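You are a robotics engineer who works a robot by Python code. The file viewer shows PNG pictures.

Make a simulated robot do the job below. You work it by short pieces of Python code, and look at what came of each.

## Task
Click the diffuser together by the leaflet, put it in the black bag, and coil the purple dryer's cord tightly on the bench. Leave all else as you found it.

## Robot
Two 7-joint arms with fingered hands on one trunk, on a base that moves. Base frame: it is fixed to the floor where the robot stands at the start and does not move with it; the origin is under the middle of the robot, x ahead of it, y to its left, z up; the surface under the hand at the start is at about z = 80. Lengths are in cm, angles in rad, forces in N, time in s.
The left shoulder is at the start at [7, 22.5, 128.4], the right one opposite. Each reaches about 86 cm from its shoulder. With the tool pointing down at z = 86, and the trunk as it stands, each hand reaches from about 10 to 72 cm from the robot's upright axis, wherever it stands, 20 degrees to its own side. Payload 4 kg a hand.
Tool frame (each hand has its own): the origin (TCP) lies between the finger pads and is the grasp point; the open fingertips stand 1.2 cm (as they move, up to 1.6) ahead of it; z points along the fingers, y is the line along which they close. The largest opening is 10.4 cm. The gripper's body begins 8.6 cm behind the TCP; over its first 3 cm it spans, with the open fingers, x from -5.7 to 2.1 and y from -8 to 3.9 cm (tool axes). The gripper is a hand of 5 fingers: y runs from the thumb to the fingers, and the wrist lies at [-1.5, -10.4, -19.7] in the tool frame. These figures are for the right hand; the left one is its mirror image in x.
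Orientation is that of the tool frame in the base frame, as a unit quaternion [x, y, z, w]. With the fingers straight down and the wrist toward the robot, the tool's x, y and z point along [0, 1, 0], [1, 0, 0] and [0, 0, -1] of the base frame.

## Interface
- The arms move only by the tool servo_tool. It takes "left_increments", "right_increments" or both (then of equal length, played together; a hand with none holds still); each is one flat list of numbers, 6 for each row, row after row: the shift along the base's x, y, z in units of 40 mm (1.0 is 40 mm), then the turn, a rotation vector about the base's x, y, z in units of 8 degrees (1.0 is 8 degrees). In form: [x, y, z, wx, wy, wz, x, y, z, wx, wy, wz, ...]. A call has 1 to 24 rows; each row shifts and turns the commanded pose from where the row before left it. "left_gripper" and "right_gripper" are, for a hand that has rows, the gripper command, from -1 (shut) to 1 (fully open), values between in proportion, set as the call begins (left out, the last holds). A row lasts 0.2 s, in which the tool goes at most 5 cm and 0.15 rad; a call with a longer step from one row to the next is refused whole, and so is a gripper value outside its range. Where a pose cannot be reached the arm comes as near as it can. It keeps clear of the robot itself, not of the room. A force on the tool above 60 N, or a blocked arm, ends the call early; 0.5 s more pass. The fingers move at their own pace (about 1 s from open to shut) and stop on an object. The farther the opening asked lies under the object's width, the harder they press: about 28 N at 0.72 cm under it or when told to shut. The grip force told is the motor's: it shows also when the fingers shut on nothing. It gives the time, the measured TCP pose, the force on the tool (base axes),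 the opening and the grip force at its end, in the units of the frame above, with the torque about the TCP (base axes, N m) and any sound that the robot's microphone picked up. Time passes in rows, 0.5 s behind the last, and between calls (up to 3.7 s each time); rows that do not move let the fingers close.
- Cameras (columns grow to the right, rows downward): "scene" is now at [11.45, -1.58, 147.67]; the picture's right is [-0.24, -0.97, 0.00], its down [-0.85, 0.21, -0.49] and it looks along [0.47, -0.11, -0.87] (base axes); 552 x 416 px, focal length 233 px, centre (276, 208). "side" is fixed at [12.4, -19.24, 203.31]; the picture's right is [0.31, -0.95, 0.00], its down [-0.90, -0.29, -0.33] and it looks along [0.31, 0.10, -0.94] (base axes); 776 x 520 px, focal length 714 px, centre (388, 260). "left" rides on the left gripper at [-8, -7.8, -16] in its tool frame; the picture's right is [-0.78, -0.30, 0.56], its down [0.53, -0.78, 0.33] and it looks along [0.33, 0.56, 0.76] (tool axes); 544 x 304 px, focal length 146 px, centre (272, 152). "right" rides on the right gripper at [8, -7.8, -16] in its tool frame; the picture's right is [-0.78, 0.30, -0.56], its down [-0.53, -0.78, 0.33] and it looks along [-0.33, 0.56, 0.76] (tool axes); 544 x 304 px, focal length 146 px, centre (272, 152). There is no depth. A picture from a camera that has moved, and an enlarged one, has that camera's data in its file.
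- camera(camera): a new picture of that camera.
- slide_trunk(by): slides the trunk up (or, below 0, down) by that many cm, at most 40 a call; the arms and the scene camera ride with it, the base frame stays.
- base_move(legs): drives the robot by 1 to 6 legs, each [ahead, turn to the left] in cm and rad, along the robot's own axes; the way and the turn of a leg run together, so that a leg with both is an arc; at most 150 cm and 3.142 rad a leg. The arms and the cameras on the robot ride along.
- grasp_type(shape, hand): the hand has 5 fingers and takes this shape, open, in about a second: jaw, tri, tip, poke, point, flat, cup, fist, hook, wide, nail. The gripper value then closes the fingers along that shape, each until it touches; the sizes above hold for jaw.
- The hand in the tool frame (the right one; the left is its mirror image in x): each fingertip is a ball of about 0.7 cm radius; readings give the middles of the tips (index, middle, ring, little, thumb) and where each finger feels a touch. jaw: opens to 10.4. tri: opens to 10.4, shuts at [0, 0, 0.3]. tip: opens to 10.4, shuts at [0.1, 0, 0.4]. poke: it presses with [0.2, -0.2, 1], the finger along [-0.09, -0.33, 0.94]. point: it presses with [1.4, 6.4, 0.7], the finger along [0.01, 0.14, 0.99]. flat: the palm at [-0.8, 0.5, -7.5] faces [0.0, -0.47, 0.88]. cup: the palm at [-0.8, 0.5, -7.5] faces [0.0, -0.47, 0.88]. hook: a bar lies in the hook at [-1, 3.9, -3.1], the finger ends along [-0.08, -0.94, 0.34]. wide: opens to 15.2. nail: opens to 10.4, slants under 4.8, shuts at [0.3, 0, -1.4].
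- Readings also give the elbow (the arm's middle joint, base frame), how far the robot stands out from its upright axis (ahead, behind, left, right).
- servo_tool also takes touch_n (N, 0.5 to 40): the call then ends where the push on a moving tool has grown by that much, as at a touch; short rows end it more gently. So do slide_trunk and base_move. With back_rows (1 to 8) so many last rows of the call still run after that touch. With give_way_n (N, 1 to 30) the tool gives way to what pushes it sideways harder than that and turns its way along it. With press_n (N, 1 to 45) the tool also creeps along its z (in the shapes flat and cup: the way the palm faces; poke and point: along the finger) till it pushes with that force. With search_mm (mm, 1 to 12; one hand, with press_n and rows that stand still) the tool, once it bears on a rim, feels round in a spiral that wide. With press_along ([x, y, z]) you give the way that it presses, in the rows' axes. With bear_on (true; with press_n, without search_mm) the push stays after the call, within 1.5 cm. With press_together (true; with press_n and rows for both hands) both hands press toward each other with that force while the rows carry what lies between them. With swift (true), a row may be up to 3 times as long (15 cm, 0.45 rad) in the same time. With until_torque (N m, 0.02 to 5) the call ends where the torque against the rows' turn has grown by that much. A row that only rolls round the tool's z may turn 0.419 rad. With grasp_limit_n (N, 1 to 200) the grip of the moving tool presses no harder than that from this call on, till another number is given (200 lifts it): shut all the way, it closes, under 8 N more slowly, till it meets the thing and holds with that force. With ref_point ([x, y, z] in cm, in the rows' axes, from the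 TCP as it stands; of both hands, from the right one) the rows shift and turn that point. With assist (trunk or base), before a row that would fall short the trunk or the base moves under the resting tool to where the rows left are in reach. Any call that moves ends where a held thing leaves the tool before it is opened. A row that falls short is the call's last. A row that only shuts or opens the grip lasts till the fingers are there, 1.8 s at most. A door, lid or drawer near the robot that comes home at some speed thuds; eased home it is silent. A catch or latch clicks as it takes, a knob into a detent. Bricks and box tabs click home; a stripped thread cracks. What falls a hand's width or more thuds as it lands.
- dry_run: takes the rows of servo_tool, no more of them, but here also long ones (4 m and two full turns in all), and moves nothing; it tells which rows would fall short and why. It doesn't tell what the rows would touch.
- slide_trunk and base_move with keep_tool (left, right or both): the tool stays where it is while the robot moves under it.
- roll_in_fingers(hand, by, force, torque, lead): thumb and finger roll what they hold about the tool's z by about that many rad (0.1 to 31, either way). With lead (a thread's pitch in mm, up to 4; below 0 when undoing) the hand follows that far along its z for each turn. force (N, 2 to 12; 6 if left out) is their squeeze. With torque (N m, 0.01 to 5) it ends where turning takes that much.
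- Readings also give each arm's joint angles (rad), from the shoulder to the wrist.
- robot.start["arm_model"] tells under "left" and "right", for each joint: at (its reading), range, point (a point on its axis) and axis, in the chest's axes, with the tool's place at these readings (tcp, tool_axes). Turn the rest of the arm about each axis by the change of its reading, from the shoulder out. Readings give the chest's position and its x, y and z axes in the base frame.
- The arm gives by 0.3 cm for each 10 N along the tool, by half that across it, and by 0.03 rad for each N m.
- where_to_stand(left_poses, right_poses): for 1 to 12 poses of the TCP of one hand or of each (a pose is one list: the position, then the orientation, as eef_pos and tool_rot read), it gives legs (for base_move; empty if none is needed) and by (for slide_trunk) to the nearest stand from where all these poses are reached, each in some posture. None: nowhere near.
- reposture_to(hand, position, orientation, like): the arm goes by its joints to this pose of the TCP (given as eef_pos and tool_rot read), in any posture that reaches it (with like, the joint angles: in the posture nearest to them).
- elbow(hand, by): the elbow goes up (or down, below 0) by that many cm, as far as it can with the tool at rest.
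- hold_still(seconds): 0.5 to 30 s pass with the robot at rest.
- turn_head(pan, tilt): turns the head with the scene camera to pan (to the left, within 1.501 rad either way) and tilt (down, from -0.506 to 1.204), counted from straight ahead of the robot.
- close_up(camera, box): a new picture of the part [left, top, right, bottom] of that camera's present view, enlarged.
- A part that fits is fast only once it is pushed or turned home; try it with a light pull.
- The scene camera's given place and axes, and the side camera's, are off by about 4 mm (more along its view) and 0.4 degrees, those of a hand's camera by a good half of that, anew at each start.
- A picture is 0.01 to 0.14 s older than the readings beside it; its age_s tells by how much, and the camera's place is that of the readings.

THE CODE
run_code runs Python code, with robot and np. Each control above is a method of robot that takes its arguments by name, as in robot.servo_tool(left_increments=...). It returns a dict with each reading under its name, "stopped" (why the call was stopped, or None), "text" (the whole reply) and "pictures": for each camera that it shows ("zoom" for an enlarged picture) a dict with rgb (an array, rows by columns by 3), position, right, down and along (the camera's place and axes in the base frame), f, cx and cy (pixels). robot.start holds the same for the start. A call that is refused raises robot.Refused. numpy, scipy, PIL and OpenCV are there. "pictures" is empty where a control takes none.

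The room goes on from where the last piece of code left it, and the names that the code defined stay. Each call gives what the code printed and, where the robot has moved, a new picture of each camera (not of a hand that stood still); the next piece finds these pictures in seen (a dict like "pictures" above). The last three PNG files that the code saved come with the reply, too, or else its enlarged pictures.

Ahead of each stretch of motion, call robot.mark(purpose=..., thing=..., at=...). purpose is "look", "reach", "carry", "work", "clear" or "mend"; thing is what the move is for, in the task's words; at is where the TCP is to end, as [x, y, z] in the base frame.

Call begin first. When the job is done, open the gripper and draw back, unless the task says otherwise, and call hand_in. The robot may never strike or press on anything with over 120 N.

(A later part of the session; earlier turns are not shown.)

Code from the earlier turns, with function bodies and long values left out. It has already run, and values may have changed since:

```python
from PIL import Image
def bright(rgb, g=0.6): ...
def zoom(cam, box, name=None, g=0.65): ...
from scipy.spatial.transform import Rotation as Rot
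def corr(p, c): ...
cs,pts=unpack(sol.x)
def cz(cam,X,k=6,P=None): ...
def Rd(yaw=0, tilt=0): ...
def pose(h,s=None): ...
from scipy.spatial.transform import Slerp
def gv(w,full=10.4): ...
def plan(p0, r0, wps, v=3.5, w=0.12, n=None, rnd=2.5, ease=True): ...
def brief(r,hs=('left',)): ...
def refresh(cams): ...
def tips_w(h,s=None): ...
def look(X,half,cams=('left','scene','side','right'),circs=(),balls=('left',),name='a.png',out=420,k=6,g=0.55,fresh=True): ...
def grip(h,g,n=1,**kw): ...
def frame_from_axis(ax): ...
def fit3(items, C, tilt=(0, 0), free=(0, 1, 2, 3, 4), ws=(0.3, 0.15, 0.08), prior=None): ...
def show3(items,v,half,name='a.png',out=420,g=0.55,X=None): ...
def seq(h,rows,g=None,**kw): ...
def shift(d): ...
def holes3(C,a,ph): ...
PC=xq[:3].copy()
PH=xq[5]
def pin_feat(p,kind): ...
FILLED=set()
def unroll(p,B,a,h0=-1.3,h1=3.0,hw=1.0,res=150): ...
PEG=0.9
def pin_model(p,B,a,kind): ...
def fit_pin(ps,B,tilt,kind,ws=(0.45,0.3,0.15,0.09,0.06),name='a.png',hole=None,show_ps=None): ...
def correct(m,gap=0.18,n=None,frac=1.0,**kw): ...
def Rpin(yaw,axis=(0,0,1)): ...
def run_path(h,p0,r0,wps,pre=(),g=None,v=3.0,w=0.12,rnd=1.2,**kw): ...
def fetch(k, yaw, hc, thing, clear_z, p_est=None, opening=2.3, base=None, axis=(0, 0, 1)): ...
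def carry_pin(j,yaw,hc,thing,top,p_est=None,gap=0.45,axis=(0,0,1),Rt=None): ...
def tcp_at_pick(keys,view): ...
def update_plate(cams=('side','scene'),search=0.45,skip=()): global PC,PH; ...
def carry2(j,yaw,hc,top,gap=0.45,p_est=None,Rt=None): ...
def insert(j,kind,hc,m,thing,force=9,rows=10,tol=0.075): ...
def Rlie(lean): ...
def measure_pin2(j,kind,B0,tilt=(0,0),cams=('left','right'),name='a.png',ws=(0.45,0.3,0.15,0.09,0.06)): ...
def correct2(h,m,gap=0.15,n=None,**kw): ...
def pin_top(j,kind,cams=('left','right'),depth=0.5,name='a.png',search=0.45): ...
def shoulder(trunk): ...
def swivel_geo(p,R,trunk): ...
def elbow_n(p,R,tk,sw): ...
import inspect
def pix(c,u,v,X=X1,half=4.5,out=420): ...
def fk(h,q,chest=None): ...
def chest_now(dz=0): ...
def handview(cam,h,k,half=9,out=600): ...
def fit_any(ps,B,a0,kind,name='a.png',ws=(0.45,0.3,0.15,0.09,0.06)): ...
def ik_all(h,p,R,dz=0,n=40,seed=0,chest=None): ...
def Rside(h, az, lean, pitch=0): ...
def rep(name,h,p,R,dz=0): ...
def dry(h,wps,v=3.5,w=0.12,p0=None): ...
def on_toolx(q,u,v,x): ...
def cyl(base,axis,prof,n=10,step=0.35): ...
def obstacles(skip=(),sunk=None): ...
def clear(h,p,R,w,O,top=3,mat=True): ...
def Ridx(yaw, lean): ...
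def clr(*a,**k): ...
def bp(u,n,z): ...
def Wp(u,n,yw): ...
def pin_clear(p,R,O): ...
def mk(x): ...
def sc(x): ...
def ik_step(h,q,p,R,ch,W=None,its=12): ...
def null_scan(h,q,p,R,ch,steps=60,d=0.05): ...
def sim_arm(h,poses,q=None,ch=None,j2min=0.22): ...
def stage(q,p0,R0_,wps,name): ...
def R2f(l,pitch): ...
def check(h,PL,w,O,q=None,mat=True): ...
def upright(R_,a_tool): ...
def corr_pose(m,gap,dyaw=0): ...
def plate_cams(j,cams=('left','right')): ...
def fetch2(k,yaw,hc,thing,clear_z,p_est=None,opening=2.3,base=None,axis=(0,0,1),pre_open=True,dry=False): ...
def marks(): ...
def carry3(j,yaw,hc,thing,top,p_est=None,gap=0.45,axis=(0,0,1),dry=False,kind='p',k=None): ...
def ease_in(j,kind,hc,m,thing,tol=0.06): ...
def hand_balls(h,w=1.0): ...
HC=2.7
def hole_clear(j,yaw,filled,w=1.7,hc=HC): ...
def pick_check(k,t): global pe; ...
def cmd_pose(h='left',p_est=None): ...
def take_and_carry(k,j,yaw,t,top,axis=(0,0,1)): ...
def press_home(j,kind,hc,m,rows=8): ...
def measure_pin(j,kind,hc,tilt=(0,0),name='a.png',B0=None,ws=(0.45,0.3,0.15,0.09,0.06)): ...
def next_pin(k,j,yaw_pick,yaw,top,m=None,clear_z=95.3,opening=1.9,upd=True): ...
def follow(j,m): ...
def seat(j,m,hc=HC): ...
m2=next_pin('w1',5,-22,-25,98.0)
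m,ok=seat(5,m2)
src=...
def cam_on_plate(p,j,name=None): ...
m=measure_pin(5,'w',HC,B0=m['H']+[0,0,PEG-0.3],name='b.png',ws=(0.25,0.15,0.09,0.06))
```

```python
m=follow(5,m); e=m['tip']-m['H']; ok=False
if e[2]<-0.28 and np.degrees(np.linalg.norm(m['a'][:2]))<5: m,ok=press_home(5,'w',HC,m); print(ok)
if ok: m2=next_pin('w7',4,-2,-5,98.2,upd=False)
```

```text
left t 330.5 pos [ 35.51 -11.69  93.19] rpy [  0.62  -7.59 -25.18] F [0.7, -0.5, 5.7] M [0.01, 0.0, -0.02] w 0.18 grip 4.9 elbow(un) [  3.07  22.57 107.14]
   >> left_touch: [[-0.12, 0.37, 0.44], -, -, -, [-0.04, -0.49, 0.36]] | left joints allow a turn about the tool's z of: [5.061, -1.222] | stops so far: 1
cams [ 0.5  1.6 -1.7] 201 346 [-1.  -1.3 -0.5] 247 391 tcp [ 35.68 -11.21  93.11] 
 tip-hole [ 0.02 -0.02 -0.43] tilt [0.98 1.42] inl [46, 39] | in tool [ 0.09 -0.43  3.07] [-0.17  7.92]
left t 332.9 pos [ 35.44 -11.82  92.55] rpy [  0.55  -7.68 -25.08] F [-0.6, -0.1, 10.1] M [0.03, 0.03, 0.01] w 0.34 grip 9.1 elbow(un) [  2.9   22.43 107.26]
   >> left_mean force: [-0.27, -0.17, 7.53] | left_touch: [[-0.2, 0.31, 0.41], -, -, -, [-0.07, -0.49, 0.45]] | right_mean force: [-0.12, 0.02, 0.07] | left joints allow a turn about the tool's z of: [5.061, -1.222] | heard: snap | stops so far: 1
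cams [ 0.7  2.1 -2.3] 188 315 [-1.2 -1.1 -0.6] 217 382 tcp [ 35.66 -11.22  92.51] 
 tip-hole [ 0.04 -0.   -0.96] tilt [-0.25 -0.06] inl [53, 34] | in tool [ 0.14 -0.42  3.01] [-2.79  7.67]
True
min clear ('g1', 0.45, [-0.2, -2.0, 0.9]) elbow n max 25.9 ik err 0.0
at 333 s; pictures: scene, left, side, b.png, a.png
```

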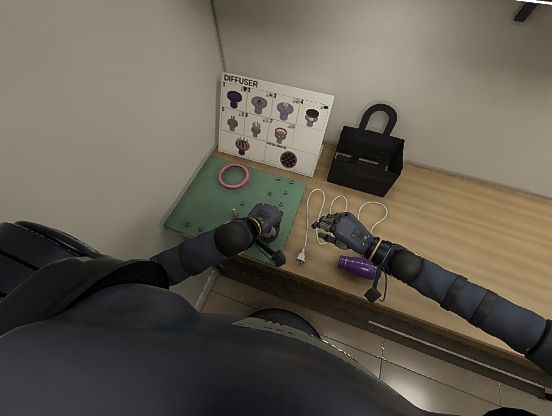

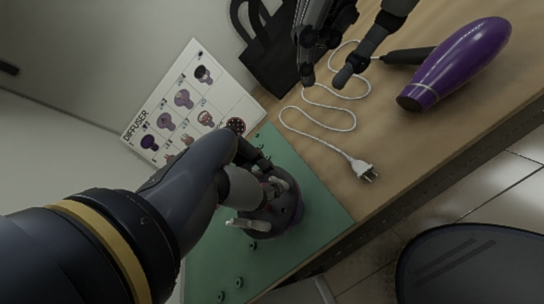

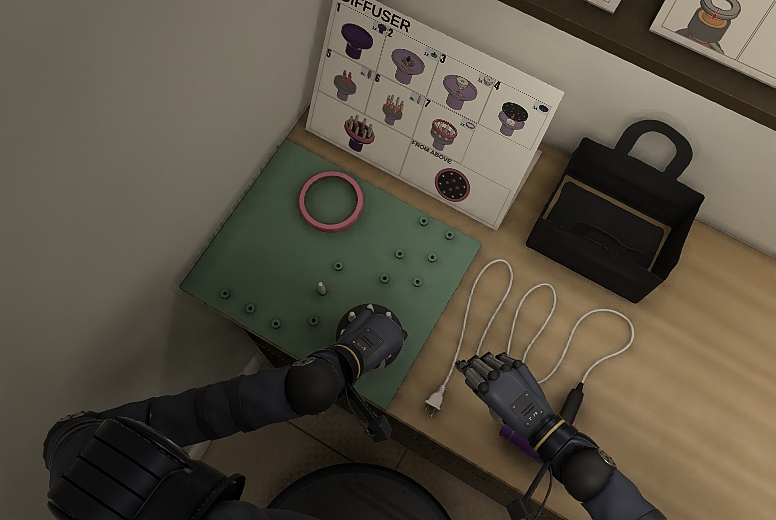

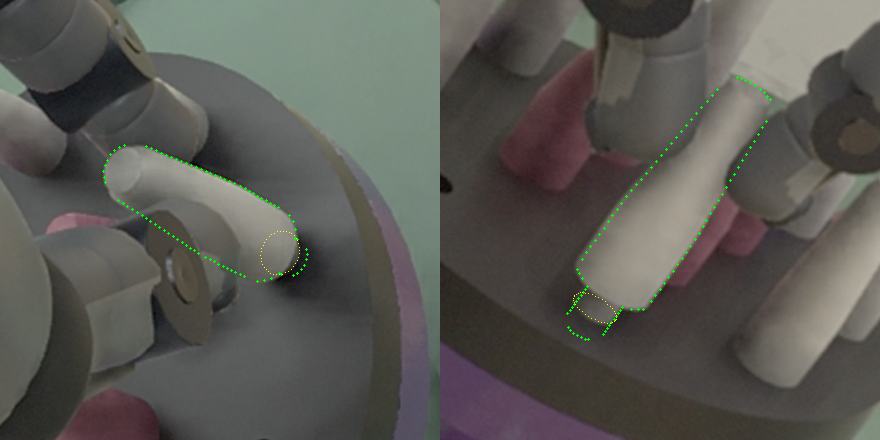

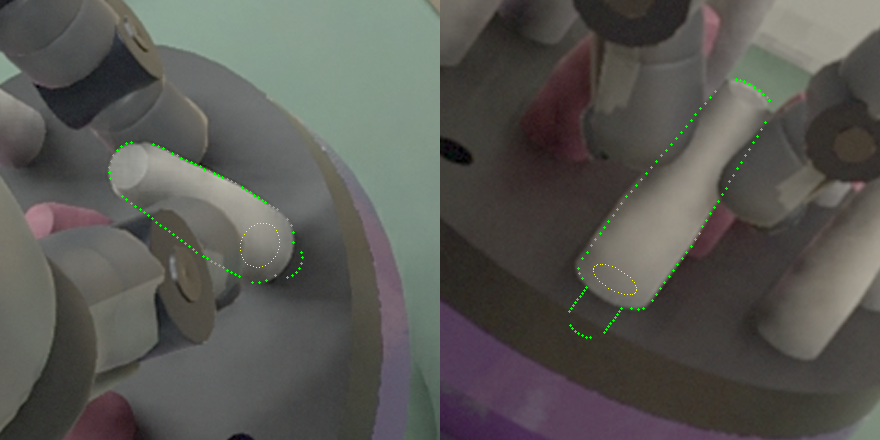

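```python
for yw in(5,10,15): print(yw,end=' '); fetch2('w7',yw,HC,'white pin',95.7,opening=1.9,dry=True)
m2=next_pin('w7',4,10,-2,98.2,upd=False,clear_z=95.7)
```

```text
5 min clear ('g1', 0.82, [-0.2, -2.0, 0.9]) elbow n max 23.8 ik err 0.0
10 min clear ('g1', 0.44, [-0.2, -2.0, 0.9]) elbow n max 22.4 ik err 0.0
15 min clear ('g1', 0.83, [-0.2, -2.0, 0.9]) elbow n max 21.7 ik err 0.0
min clear ('g1', 0.44, [-0.2, -2.0, 0.9]) elbow n max 22.4 ik err 0.0
left t 336.0 pos [44.27  3.48 84.9 ] rpy [-0.18 -4.78 10.07] F [0.4, 0.1, -0.5] M [0.01, 0.0, 0.01] w 2.01 grip 0.1 elbow(un) [  1.98  21.32 106.75]
   >> left joints allow a turn about the tool's z of: [1.047, -1.745] | stops so far: 1
pe [44.41  3.46 85.02] rms 0.013 ['w7', 'hp1', 'hp2', 'hp3', 'hp4', 'hw1', 'hw2', 'hw3', 'hw4', 'hw5', 'hw6', 'hw8'] t-pe [-0.   -0.02 -0.14] tool [-0.02 -0.02  0.13]
['left_gripper_width: 0.56', 'left_finger_force: 5.3', 'left_fingertips: [[-0.06, 1.07, 0.39], [0.87, -0.42, -5.13], [2.5, -0.63, -5.85], [3.62, -0.88, -6.47], [-0.03, -1.02, 0.26]]', 'left_touch: [[-0.03, 0.63, 0.45], -, -, -, [0.05, -0.4, 0.34]]']
min clear ('g5', 1.41, [-0.1, 1.5, -0.2]) elbow n max 23.2 ik err 0.0
pin clear (0.93, 'g1')
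left t 340.5 pos [33.56 -8.87 93.81] rpy [ 0.17 -4.78 -2.12] F [-0.2, 0.2, -0.2] M [0.02, 0.0, 0.02] w 0.46 grip 5.4 elbow(un) [  0.6   18.88 105.79]
   >> left_touch: [[0.05, 0.59, 0.36], -, -, -, [-0.06, -0.37, 0.38]] | left joints allow a turn about the tool's z of: [5.411, -1.047] | stops so far: 1
cams [-0.  -0.2  0. ] 252 419 [ 0.  -0.   0.6] 268 430 tcp [33.61 -8.9  93.6 ] 
 tip-hole [-0.12 -0.04  0.41] tilt [ 3.   -1.35] inl [62, 57] | in tool [-0.03 -0.34  2.75] [-0.85  7.86]
at 341 s; pictures: scene, left, side, a.png
```

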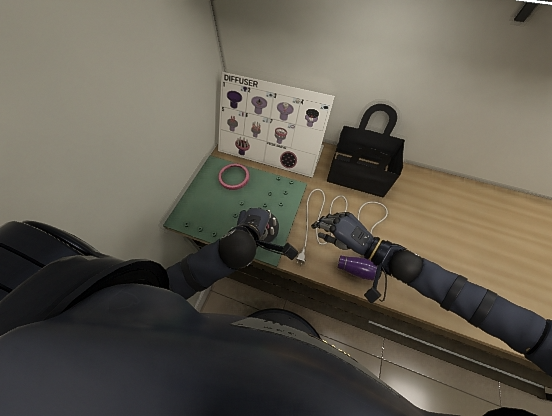

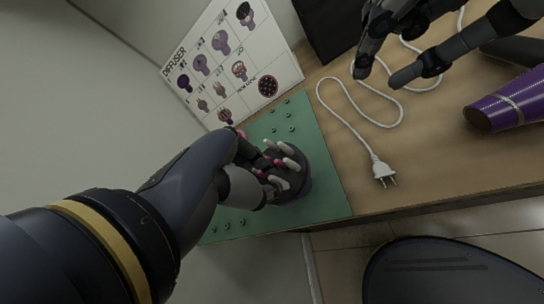

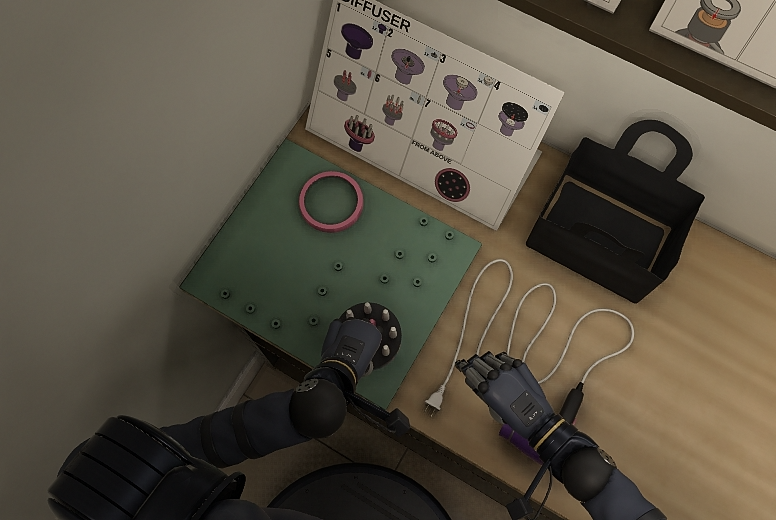

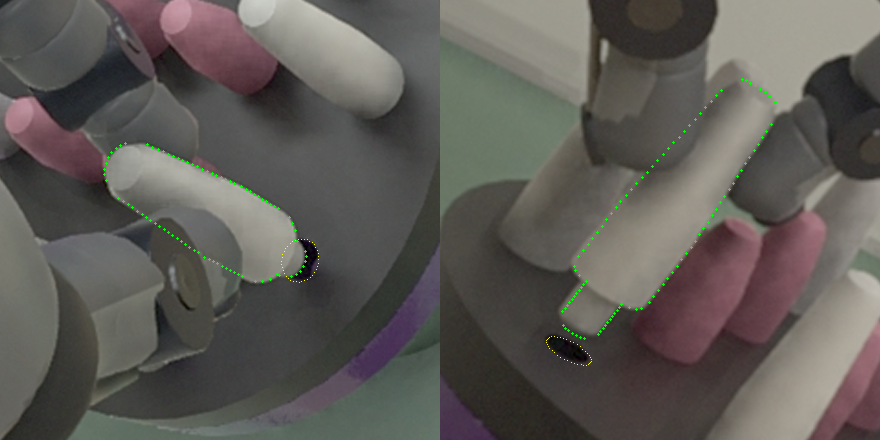

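```python
m,ok=seat(4,m2); print(ok,FILLED)
refresh(['side','scene','left','right'])
RC=np.array([61.18,7.85,81.7])
Z=look(RC,8,cams=('scene','side'),name='c.png',balls=(),out=520)
z1=zoom('side',[330,100,490,210],'z1.png',0.55) if False else None
zz=robot.close_up(camera='side',box=[335,100,490,210])['pictures']['zoom']
Image.fromarray(bright(zz['rgb'],0.6) if False else (255*(np.asarray(zz['rgb'])/255.)**0.6).astype(np.uint8)).save('b.png')
```

```text
left t 341.2 pos [33.35 -8.72 93.71] rpy [-1.24 -7.56 -2.11] F [-0.7, -0.5, 0.4] M [-0.03, 0.01, -0.01] w 0.46 grip 4.6 elbow(un) [ -0.82  19.41 106.4 ]
   >> left_touch: [[0.01, 0.59, 0.41], -, -, -, [-0.09, -0.4, 0.38]] | left joints allow a turn about the tool's z of: [5.585, -1.047] | stops so far: 1
cams [-0.1 -0.4 -0. ] 255 425 [ 0.  -0.   0.5] 279 424 tcp [33.52 -8.77 93.47] 
 tip-hole [-0.    0.01  0.25] tilt [0.11 0.12] inl [52, 55] | in tool [-0.01 -0.32  2.77] [-0.81  7.85]
left t 342.8 pos [33.33 -8.83 92.88] rpy [-1.41 -7.73 -1.93] F [-0.5, 0.5, 4.6] M [-0.02, 0.01, 0.0] w 0.6 grip 5.2 elbow(un) [ -0.69  19.6  106.28]
   >> left_touch: [[-0.04, 0.6, 0.33], -, -, -, [-0.02, -0.39, 0.37]] | left joints allow a turn about the tool's z of: [5.585, -1.047] | stops so far: 1
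cams [-1.4  1.4  0. ] 254 431 [-1.5 -1.4  0.9] 270 412 tcp [33.84 -8.64 92.75] 
 tip-hole [-0.07 -0.09 -0.31] tilt [5.89 3.24] inl [50, 50] | in tool [-0.17 -0.51  2.6 ] [ 1.61 11.62]
left t 344.0 pos [33.13 -9.09 92.7 ] rpy [-1.25 -7.89 -1.94] F [-0.2, 0.1, 7.1] M [0.02, -0.01, -0.02] w 0.61 grip 5.0 elbow(un) [ -1.21  19.15 106.29]
   >> left_touch: [[-0.01, 0.6, 0.43], -, -, -, [0.02, -0.49, 0.41]] | left joints allow a turn about the tool's z of: [5.585, -1.047] | stops so far: 1
cams [-1.6  1.2 -0.4] 236 387 [-1.5 -1.9  1.1] 288 431 tcp [33.5  -8.93 92.64] 
 tip-hole [-0.05 -0.09 -0.38] tilt [-0.25 -1.69] inl [44, 49] | in tool [ 0.07 -0.26  2.58] [-3.77  5.96]
left t 346.1 pos [32.98 -8.86 92.3 ] rpy [-1.33 -7.97 -1.94] F [-1.1, -0.1, 10.6] M [-0.01, -0.03, 0.01] w 0.52 grip 8.7 elbow(un) [ -1.43  19.02 106.45]
   >> left_mean force: [-0.49, 0.15, 8.03] | left_touch: [[-0.14, 0.59, 0.43], -, -, -, [-0.06, -0.43, 0.42]] | right_mean force: [-0.06, 0.16, 0.09] | left joints allow a turn about the tool's z of: [5.585, -1.047] | heard: snap | stops so far: 1
cams [-1.6  1.7 -0.4] 249 392 [-1.5 -2.   1.2] 285 435 tcp [33.54 -8.79 92.13] 
 tip-hole [ 0.02 -0.03 -0.86] tilt [-0.82 -0.39] inl [50, 40] | in tool [ 0.02 -0.23  2.54] [-2.83  5.11]
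True {0, 1, 2, 3, 4, 5, 6, 7, 8, 9, 10, 11}
at 346 s; pictures: scene, left, side, a.png, c.png, b.png
```

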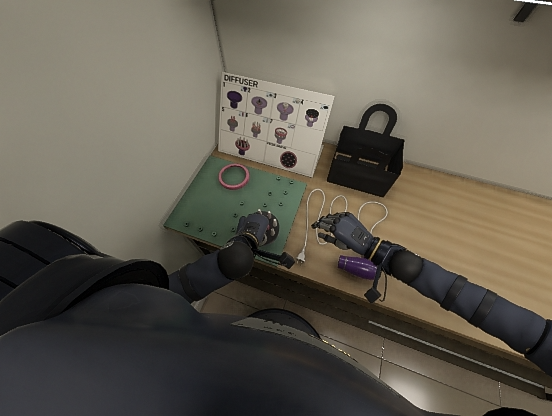

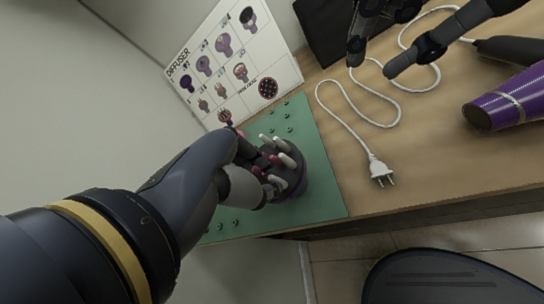

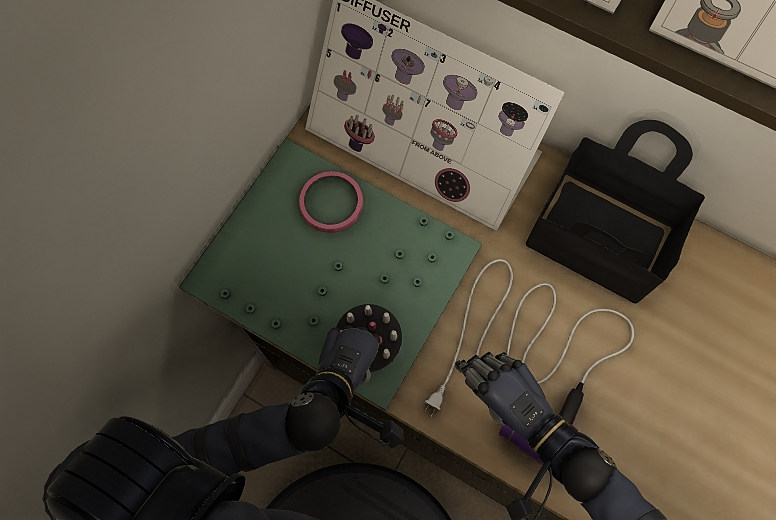

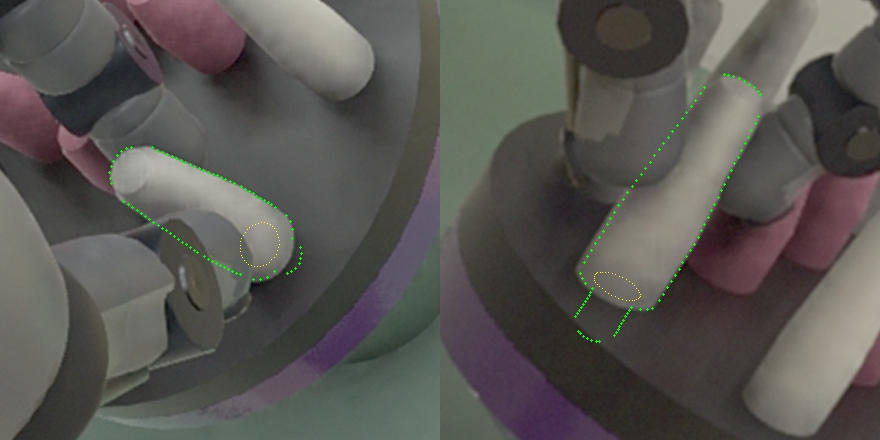

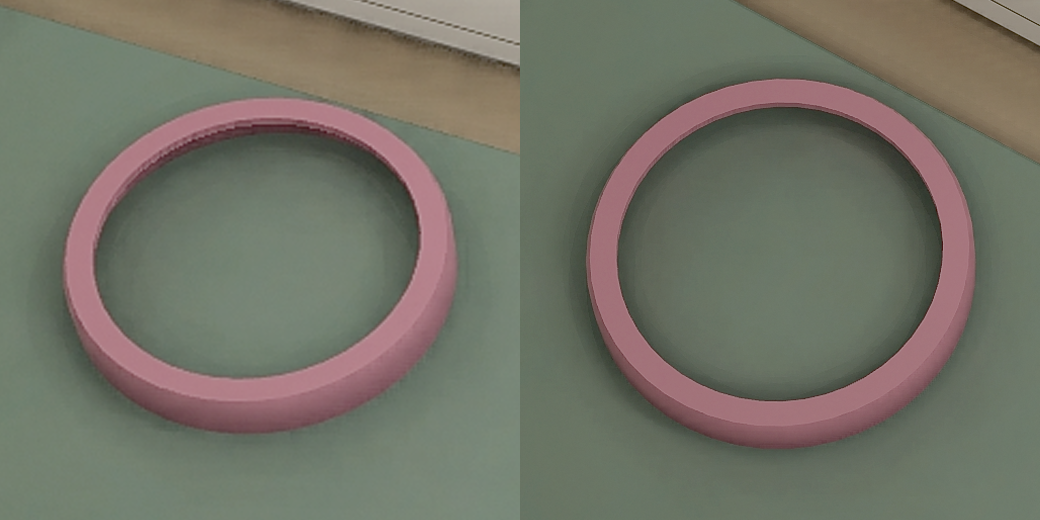

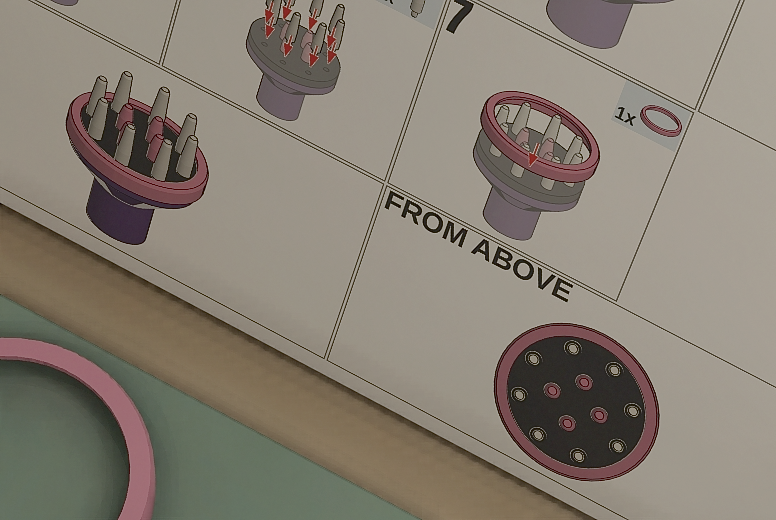

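```python
_obs=obstacles
def obstacles(skip=(),sunk=None):
    O=_obs(skip); O['leaflet']=np.array([bp(68.8+(z-81)*0.15,n,z) for n in np.arange(-9,35,0.7) for z in np.arange(81,107,0.7)]); return {k:v for k,v in O.items() if k not in skip}
O=obstacles(); p,R=cmd_pose('left'); AZ=40.
rad=np.array([np.cos(np.radians(AZ)),np.sin(np.radians(AZ)),0]); G=np.array([61.18,7.85,82.15])+5.45*rad
Rg=Rd(AZ); tg=G-Rg.apply([0,-0.05,0.35])
print(clr('left',tg,Rg,2.5,O))
H1=tg+[-2.5,-2,7.5]; p1=p+[0,0,0.35]; sl=Slerp([0,1],Rot.concatenate([R,Rg]))
wps=[(p1+[0,0,3.6],R),(np.array([44,-3,97.]),sl(0.45)),(H1,Rg)]
c,en=check('left',plan(p1,R,wps,3.5,0.12,None,1.2)[2:],1.9,O)
if c>0.4 and en<25:
    robot.mark(purpose='reach',thing='pink ring',at=list(map(float,tg)))
    r=run_path('left',p1,R,wps,pre=[shift([0,0,0.25]),shift([0,0,0.1])],g=gv(1.9),v=3.5)
    r=robot.grasp_type(shape='tri',hand='left'); ST=r; brief(r); print(r['left_fingertips'])
    refresh(['left','right','side','scene'])
    Z=look(G,6,cams=('left','scene','side'),name='a.png',k=4)
```

```text
[('ring', 0.82, [0.0, 1.8, 0.4]), ('mat', 3.32, [-0.1, -2.9, -2.8]), ('leaflet', 4.99, [-0.5, 3.2, -3.0])]
min clear ('g3', 2.17, [-0.2, -2.0, 0.9]) elbow n max 18.4 ik err 0.0
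left t 349.4 pos [62.92  9.43 89.92] rpy [ 0.11  0.3  40.1 ] F [-0.2, -0.3, -0.2] M [-0.02, 0.0, 0.01] w 1.74 grip 0.0 elbow(un) [ 21.22  16.61 107.98]
   >> left joints allow a turn about the tool's z of: [2.094, -1.222] | stops so far: 1
left t 350.3 pos [62.9   9.42 90.01] rpy [ 0.06  0.15 40.1 ] F [0.0, -0.9, -0.1] M [0.02, 0.0, 0.01] w 9.27 grip 0.0 elbow(un) [ 20.98  16.28 107.78]
   >> stops so far: 1
[[-0.84, 5.84, 0.26], [0.91, 5.19, 0.44], [2.49, -0.75, -5.55], [3.65, -0.94, -6.24], [0.01, -5.92, 0.18]]
at 351 s; pictures: scene, left, side, a.png
```

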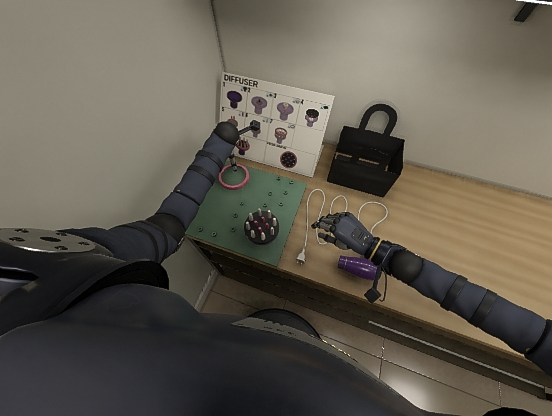

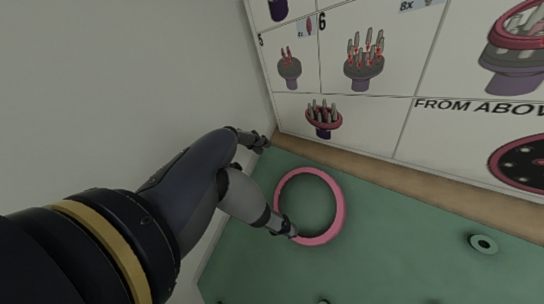

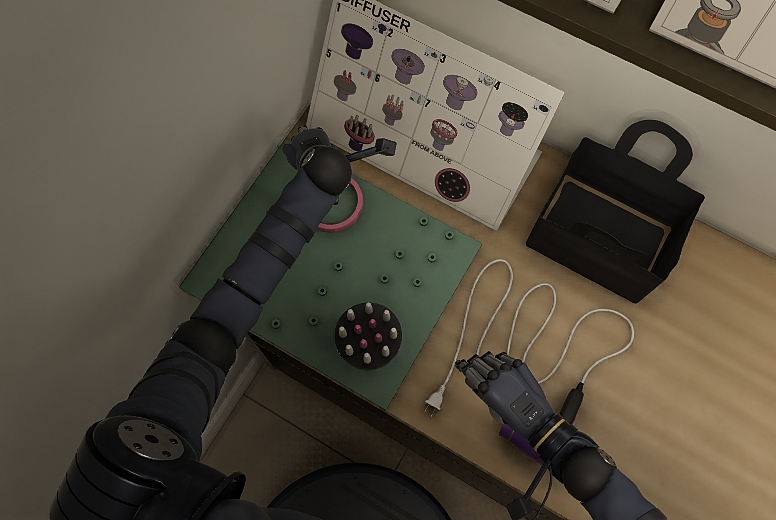

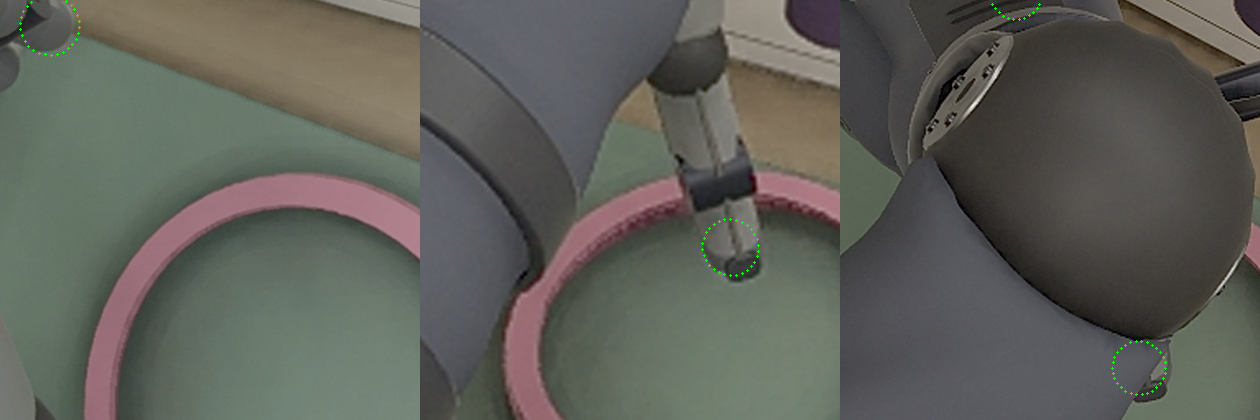

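```python
def pose_from_cam(c,k):
    p=cz(c,PC+[0,0,1],k); x,n,N_=cam_on_plate(p,-1); q=corr(p,x)
    Rp=np.array([p['right'],p['down'],p['along']]).T; Rq=np.array([q['right'],q['down'],q['along']]).T; D=Rp@Rq.T
    C=p['position']+D@(PC-q['position']); print(c,n,N_,C,np.degrees(Rot.from_matrix(D).as_rotvec())); return C,D
for c,k in(('side',6),('scene',6),('right',5)): pose_from_cam(c,k)
pe=pick_check('ring',tg); p,R=pose('left')
Rg=Rd(AZ); tg=np.array([61.18,7.85,82.15])+5.45*rad-Rg.apply([0.05,-0.05,0.35])
r=run_path('left',pe,R,[(tg+[0,0,3.2],Rg),(tg,Rg)],g=gv(2.6),v=1.8,grasp_limit_n=9)
print(r['left_fingertips']); pe=pick_check('ring',tg)
Z=look(G,4,cams=('left','scene','side','right'),name='a.png',k=6)
```

```text
side 743 780 [37.45 -7.63 89.76] [-0.43  0.82 -1.66]
scene 632 767 [37.39 -7.6  89.76] [-0.26  0.48 -1.66]
right 356 481 [37.32 -7.84 89.56] [-0.2  -0.07 -1.8 ]
pe [63.1   9.26 90.18] rms 0.001 ['hw1'] t-pe [ 2.29  2.13 -7.68] tool [0.13 3.14 7.67]
left t 361.6 pos [65.28 11.39 82.32] rpy [ 0.06  0.15 40.1 ] F [0.0, -0.2, 0.1] M [-0.03, -0.02, 0.03] w 2.75 grip 0.0 elbow(un) [ 23.55  15.15 109.03]
   >> left joints allow a turn about the tool's z of: [1.396, -0.698] | stops so far: 1
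[[-0.8, 1.87, 0.3], [1.0, 1.89, 0.28], [2.52, -0.84, -5.61], [3.65, -0.94, -6.24], [-0.04, -1.88, 0.29]]
numpy/_core/fromnumeric.py:3860: RuntimeWarning: Mean of empty slice.
  return _methods._mean(a, axis=axis, dtype=dtype,
numpy/_core/_methods.py:144: RuntimeWarning: invalid value encountered in scalar divide
  ret = ret.dtype.type(ret / rcount)
Traceback (most recent call last):
  File "code161", line 9, in <module>
    print(r['left_fingertips']); pe=pick_check('ring',tg)
                                    ~~~~~~~~~~^^^^^^^^^^^
  File "code136", line 6, in pick_check
    x_,e=pnp(o,'left',prior=(0.15,0.002)); pe,Re=tcp_from(corr(o[0]['P'],CS['left']+x_))
                                                               ~^^^
IndexError: list index out of range
at 362 s; pictures: scene, left, side, 1511_zoom.png, 1512_zoom.png, 1514_zoom.png
```

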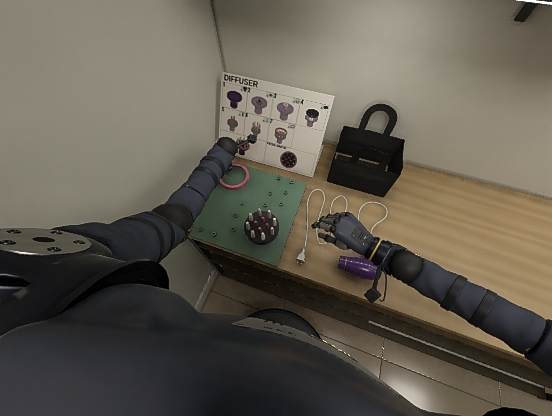

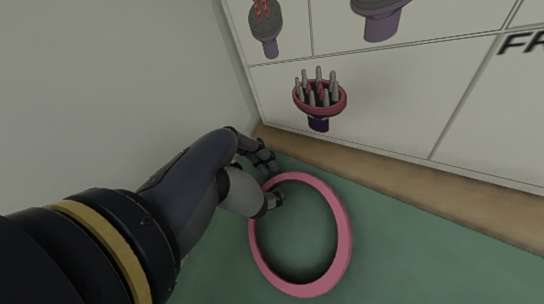

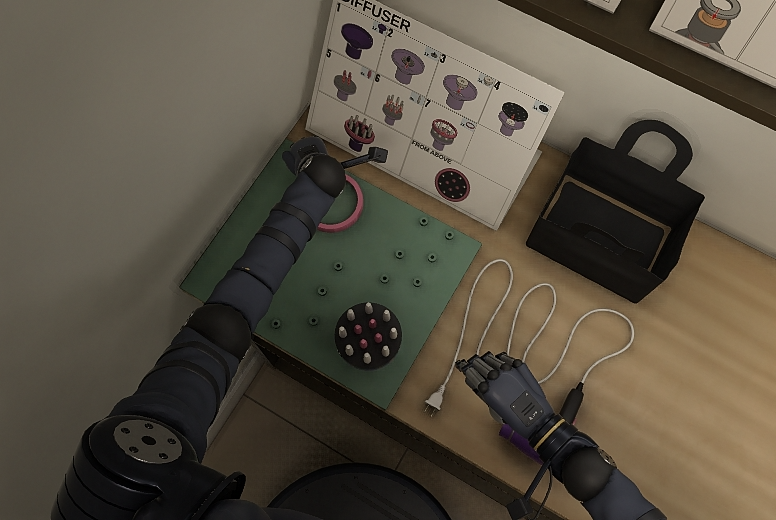

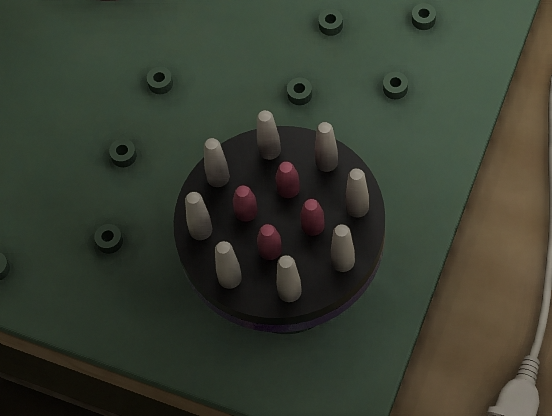

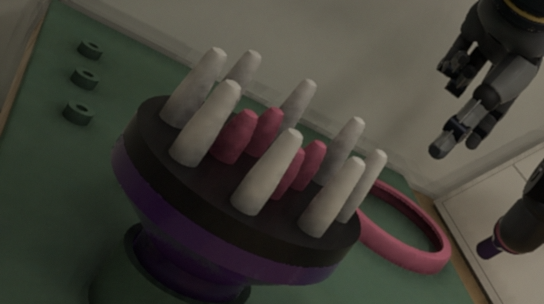

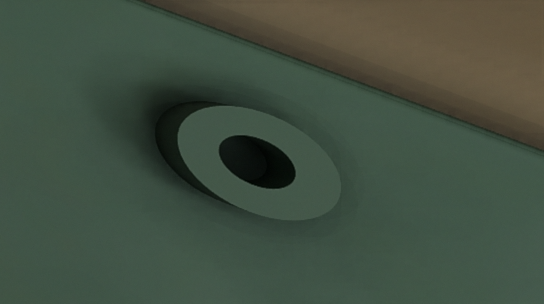

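```python
PH=PH-np.radians(1.7); PC=np.array([37.42,-7.62,89.53]); HW=holes3(PC,np.array([0,0,1.]),PH)
for j in range(12): pts['g%d'%j]=HW[j]
print(np.degrees(PH))
Z=look(G,4,cams=('left','right'),name='a.png',k=6,circs=[(61.18,7.85,82.4,5.0),(61.18,7.85,82.4,5.8)],out=600)
```

```text
16.548912444099514
at 362 s; pictures: a.png
```

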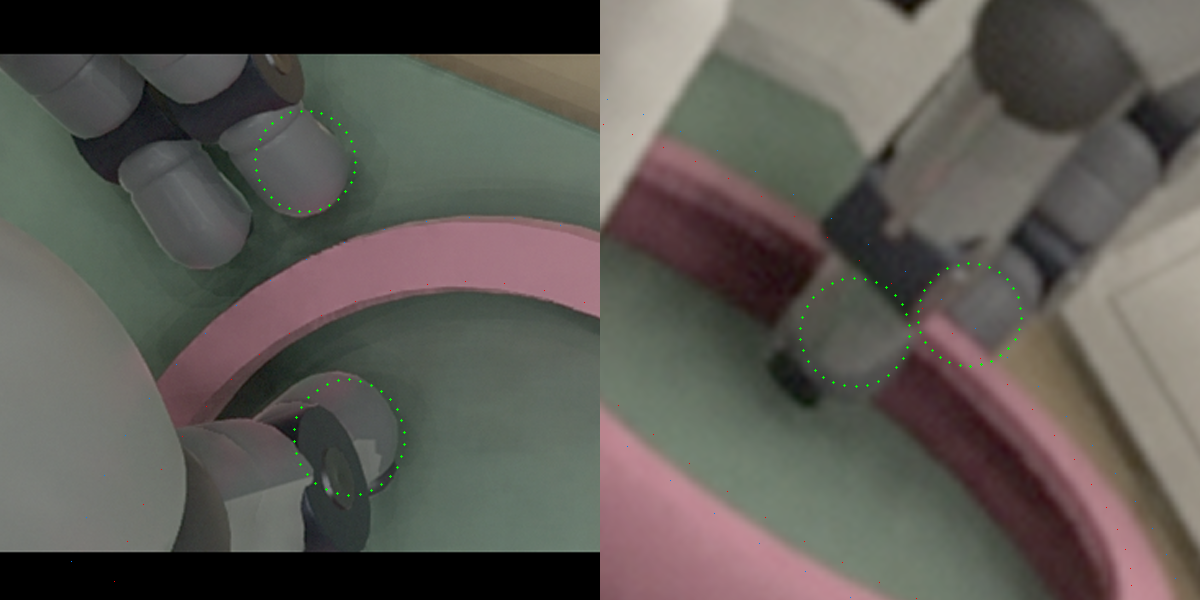

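```python
refresh(['left','side'])
th=np.radians(np.arange(0,360,3.))
Cr=np.array([61.18,7.85,82.4]); pl=cz('left',Cr,2.2); psd=cz('side',Cr,6)
print(frame_from_axis(np.array([0,0,1.])))
items=[(pl,0,5.0,th,-1)]
v,e,n=fit3(items,Cr,free=(0,1,2)); print(v,e,n)
show3([(pl,0,5.0,th,0),(pl,0,5.82,th,0),(pl,-0.5,5.95,th,0),(pl,-1.45,5.95,th,0)],v,8,out=800)
p,R=pose('left'); T=tips_w('left'); print(p,[(round(float(np.linalg.norm((t_-v[:3])[:2])),2),round(float(t_[2]-v[2]),2)) for t_ in T[[0,1,4]]])
```

```text
(array([1., 0., 0.]), array([0., 1., 0.]), array([0., 0., 1.]))
[61.07  7.95 82.41  0.    0.  ] 0.008493749979512799 [103]
[65.28 11.39 82.32] [(7.36, -0.39), (7.38, -0.37), (3.56, -0.37)]
at 362 s; pictures: a.png
```

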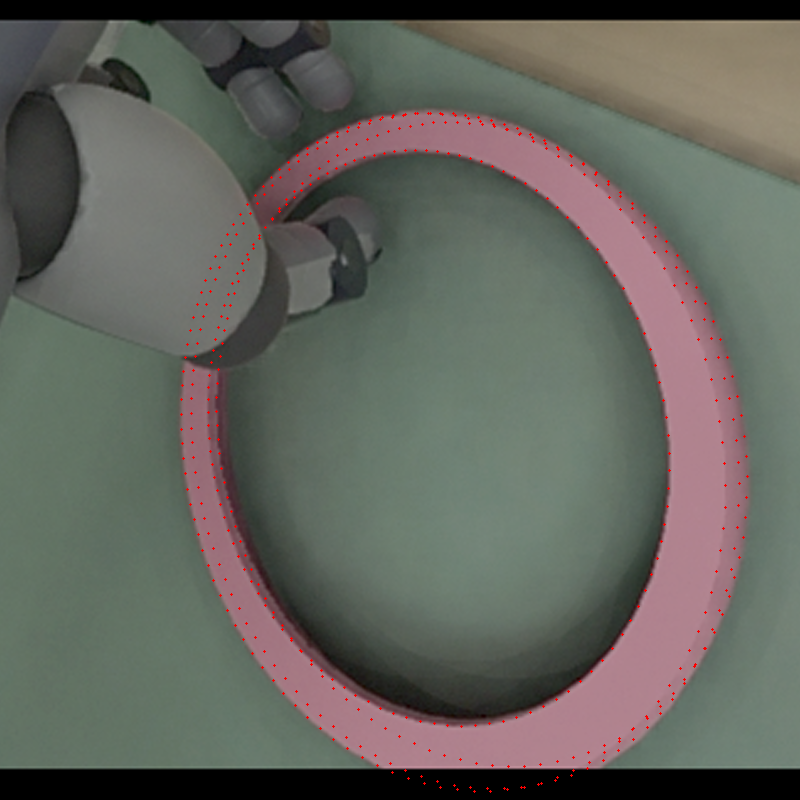

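```python
r=grip('left',-1,3,grasp_limit_n=9); print(r['left_fingertips'])
if 'left_touch' in r:
    robot.mark(purpose='carry',thing='pink ring',at=list(map(float,PC+5.45*rad+[0,0,1.3])))
    r=seq('left',[shift([0,0,0.4]),shift([0,0,0.8]),shift([-0.2,-0.1,0.9]),shift([-0.3,-0.15,0.5])]); print(r['left_fingertips'])
    refresh(['left','right'])
    def fit_ring(C0,tilt=(0,0),cams=('left',),name='a.png',ws=(0.8,0.4,0.2,0.1),xs=None):
        P_={c:cz(c,C0,2.2 if c=='left' else 5) for c in cams}
        if xs: P_={c:corr(P_[c],xs[c]) for c in cams}
        items=[]
        for c in cams:
            p_=P_[c]; fp=pin_feat(p_,'p'); q=dict(p_); q['rgb']=np.repeat(np.clip(fp*300+60,0,255)[...,None],3,2); items.append((q,0,5.0,th,-1))
        v,e,n=fit3(items,C0,tilt,ws=ws); print('ring',v[:3],np.degrees(v[3:]),e,n)
        show3([x for c in cams for x in[(P_[c],0,5.0,th,0),(P_[c],0,5.82,th,0),(P_[c],-1.45,5.95,th,0)]],v,8,out=600,name=name); return v
    v=fit_ring(np.array([61.07,7.95,82.41])+pose('left')[0]-p)
```

```text
left t 363.7 pos [65.27 11.41 82.3 ] rpy [ 0.06  0.15 40.1 ] F [-0.1, 0.0, -0.6] M [-0.02, 0.0, 0.01] w 0.18 grip 8.5 elbow(un) [ 23.51  15.38 109.27]
   >> left_mean force: [-0.12, -0.12, 0.21] | left_touch: [[-0.79, 0.21, 0.13], [0.81, 0.04, 0.19], -, -, [-0.02, -0.35, 0.12]] | right_mean force: [0.09, -0.25, 0.02] | left joints allow a turn about the tool's z of: [1.396, -0.698] | stops so far: 1
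[[-0.84, 0.8, 0.42], [0.87, 0.54, 0.39], [2.43, -0.81, -6.19], [3.58, -0.81, -6.87], [-0.18, -0.68, 0.25]]
left t 364.9 pos [64.88 11.31 84.96] rpy [ 0.06  0.15 40.1 ] F [0.3, 1.1, -0.1] M [0.03, 0.02, 0.0] w 0.18 grip 8.8 elbow(un) [ 22.63  15.53 108.31]
   >> left_touch: [[-0.83, 0.23, 0.14], [0.9, 0.04, 0.18], -, -, [-0.02, -0.33, 0.09]] | left joints allow a turn about the tool's z of: [1.745, -0.873] | stops so far: 1
[[-0.84, 0.69, 0.36], [0.87, 0.54, 0.39], [2.47, -0.52, -6.62], [3.74, -0.59, -7.12], [0.03, -0.71, 0.11]]
ring [60.92  7.73 86.36] [11.93 12.25] 0.017529217836664834 [45]
at 365 s; pictures: scene, left, side, a.png
```

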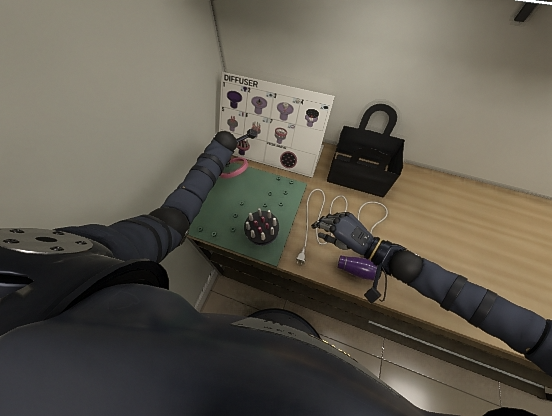

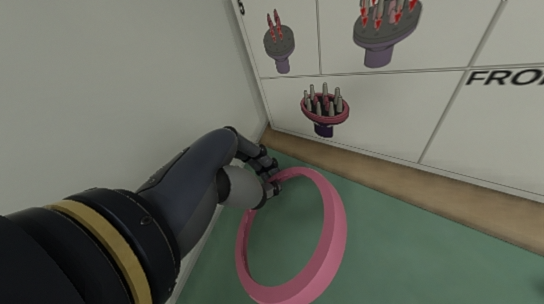

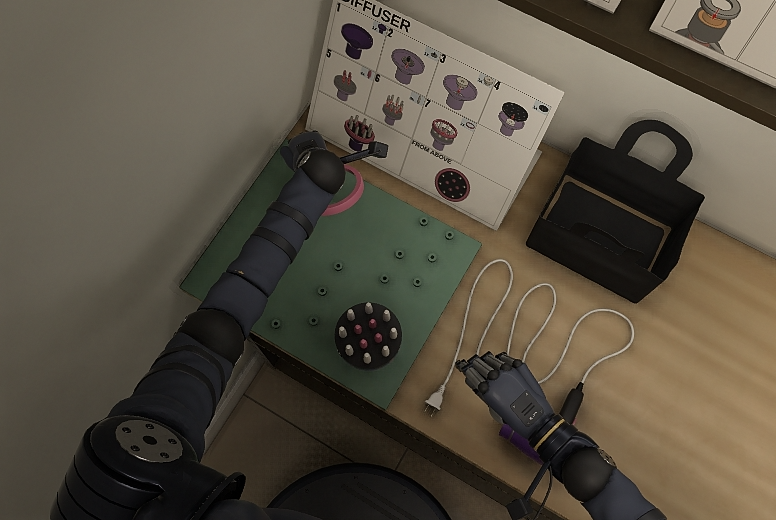

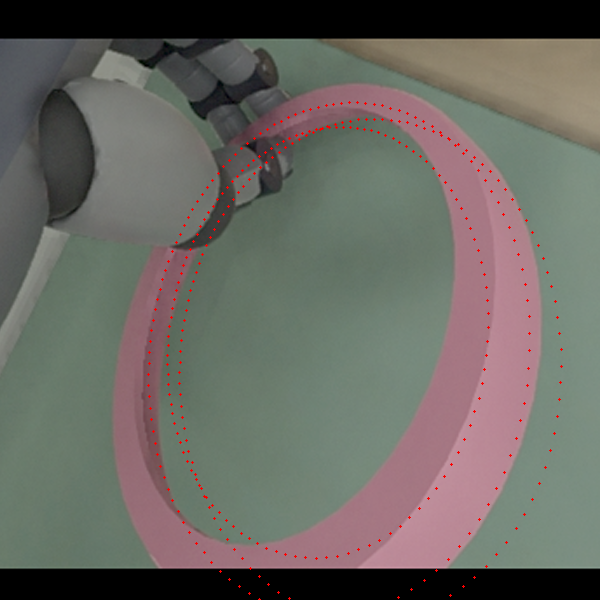

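```python
p,R=pose('left'); ta=np.radians(25)
C0=p-5.45*np.cos(ta)*rad+[0,0,5.45*np.sin(ta)]
v=fit_ring(C0,tilt=np.tan(ta)*rad[:2],cams=('left','side'),ws=(0.7,0.4,0.2,0.1))
ax=np.array([v[3],v[4],1]); ax/=np.linalg.norm(ax); print(R.inv().apply(v[:3]-p),R.inv().apply(ax),np.degrees(np.arccos(ax[2])))
Z=look(p,4,cams=('left','right'),name='b.png',k=6,out=600,balls=())
```

```text
ring [61.29  7.86 87.19] [18.21 26.  ] 0.023545603242125956 [80, 39]
[-0.32 -4.97 -2.22] [ 0.13  0.47 -0.88] 28.985049932698875
at 365 s; pictures: a.png, b.png
```

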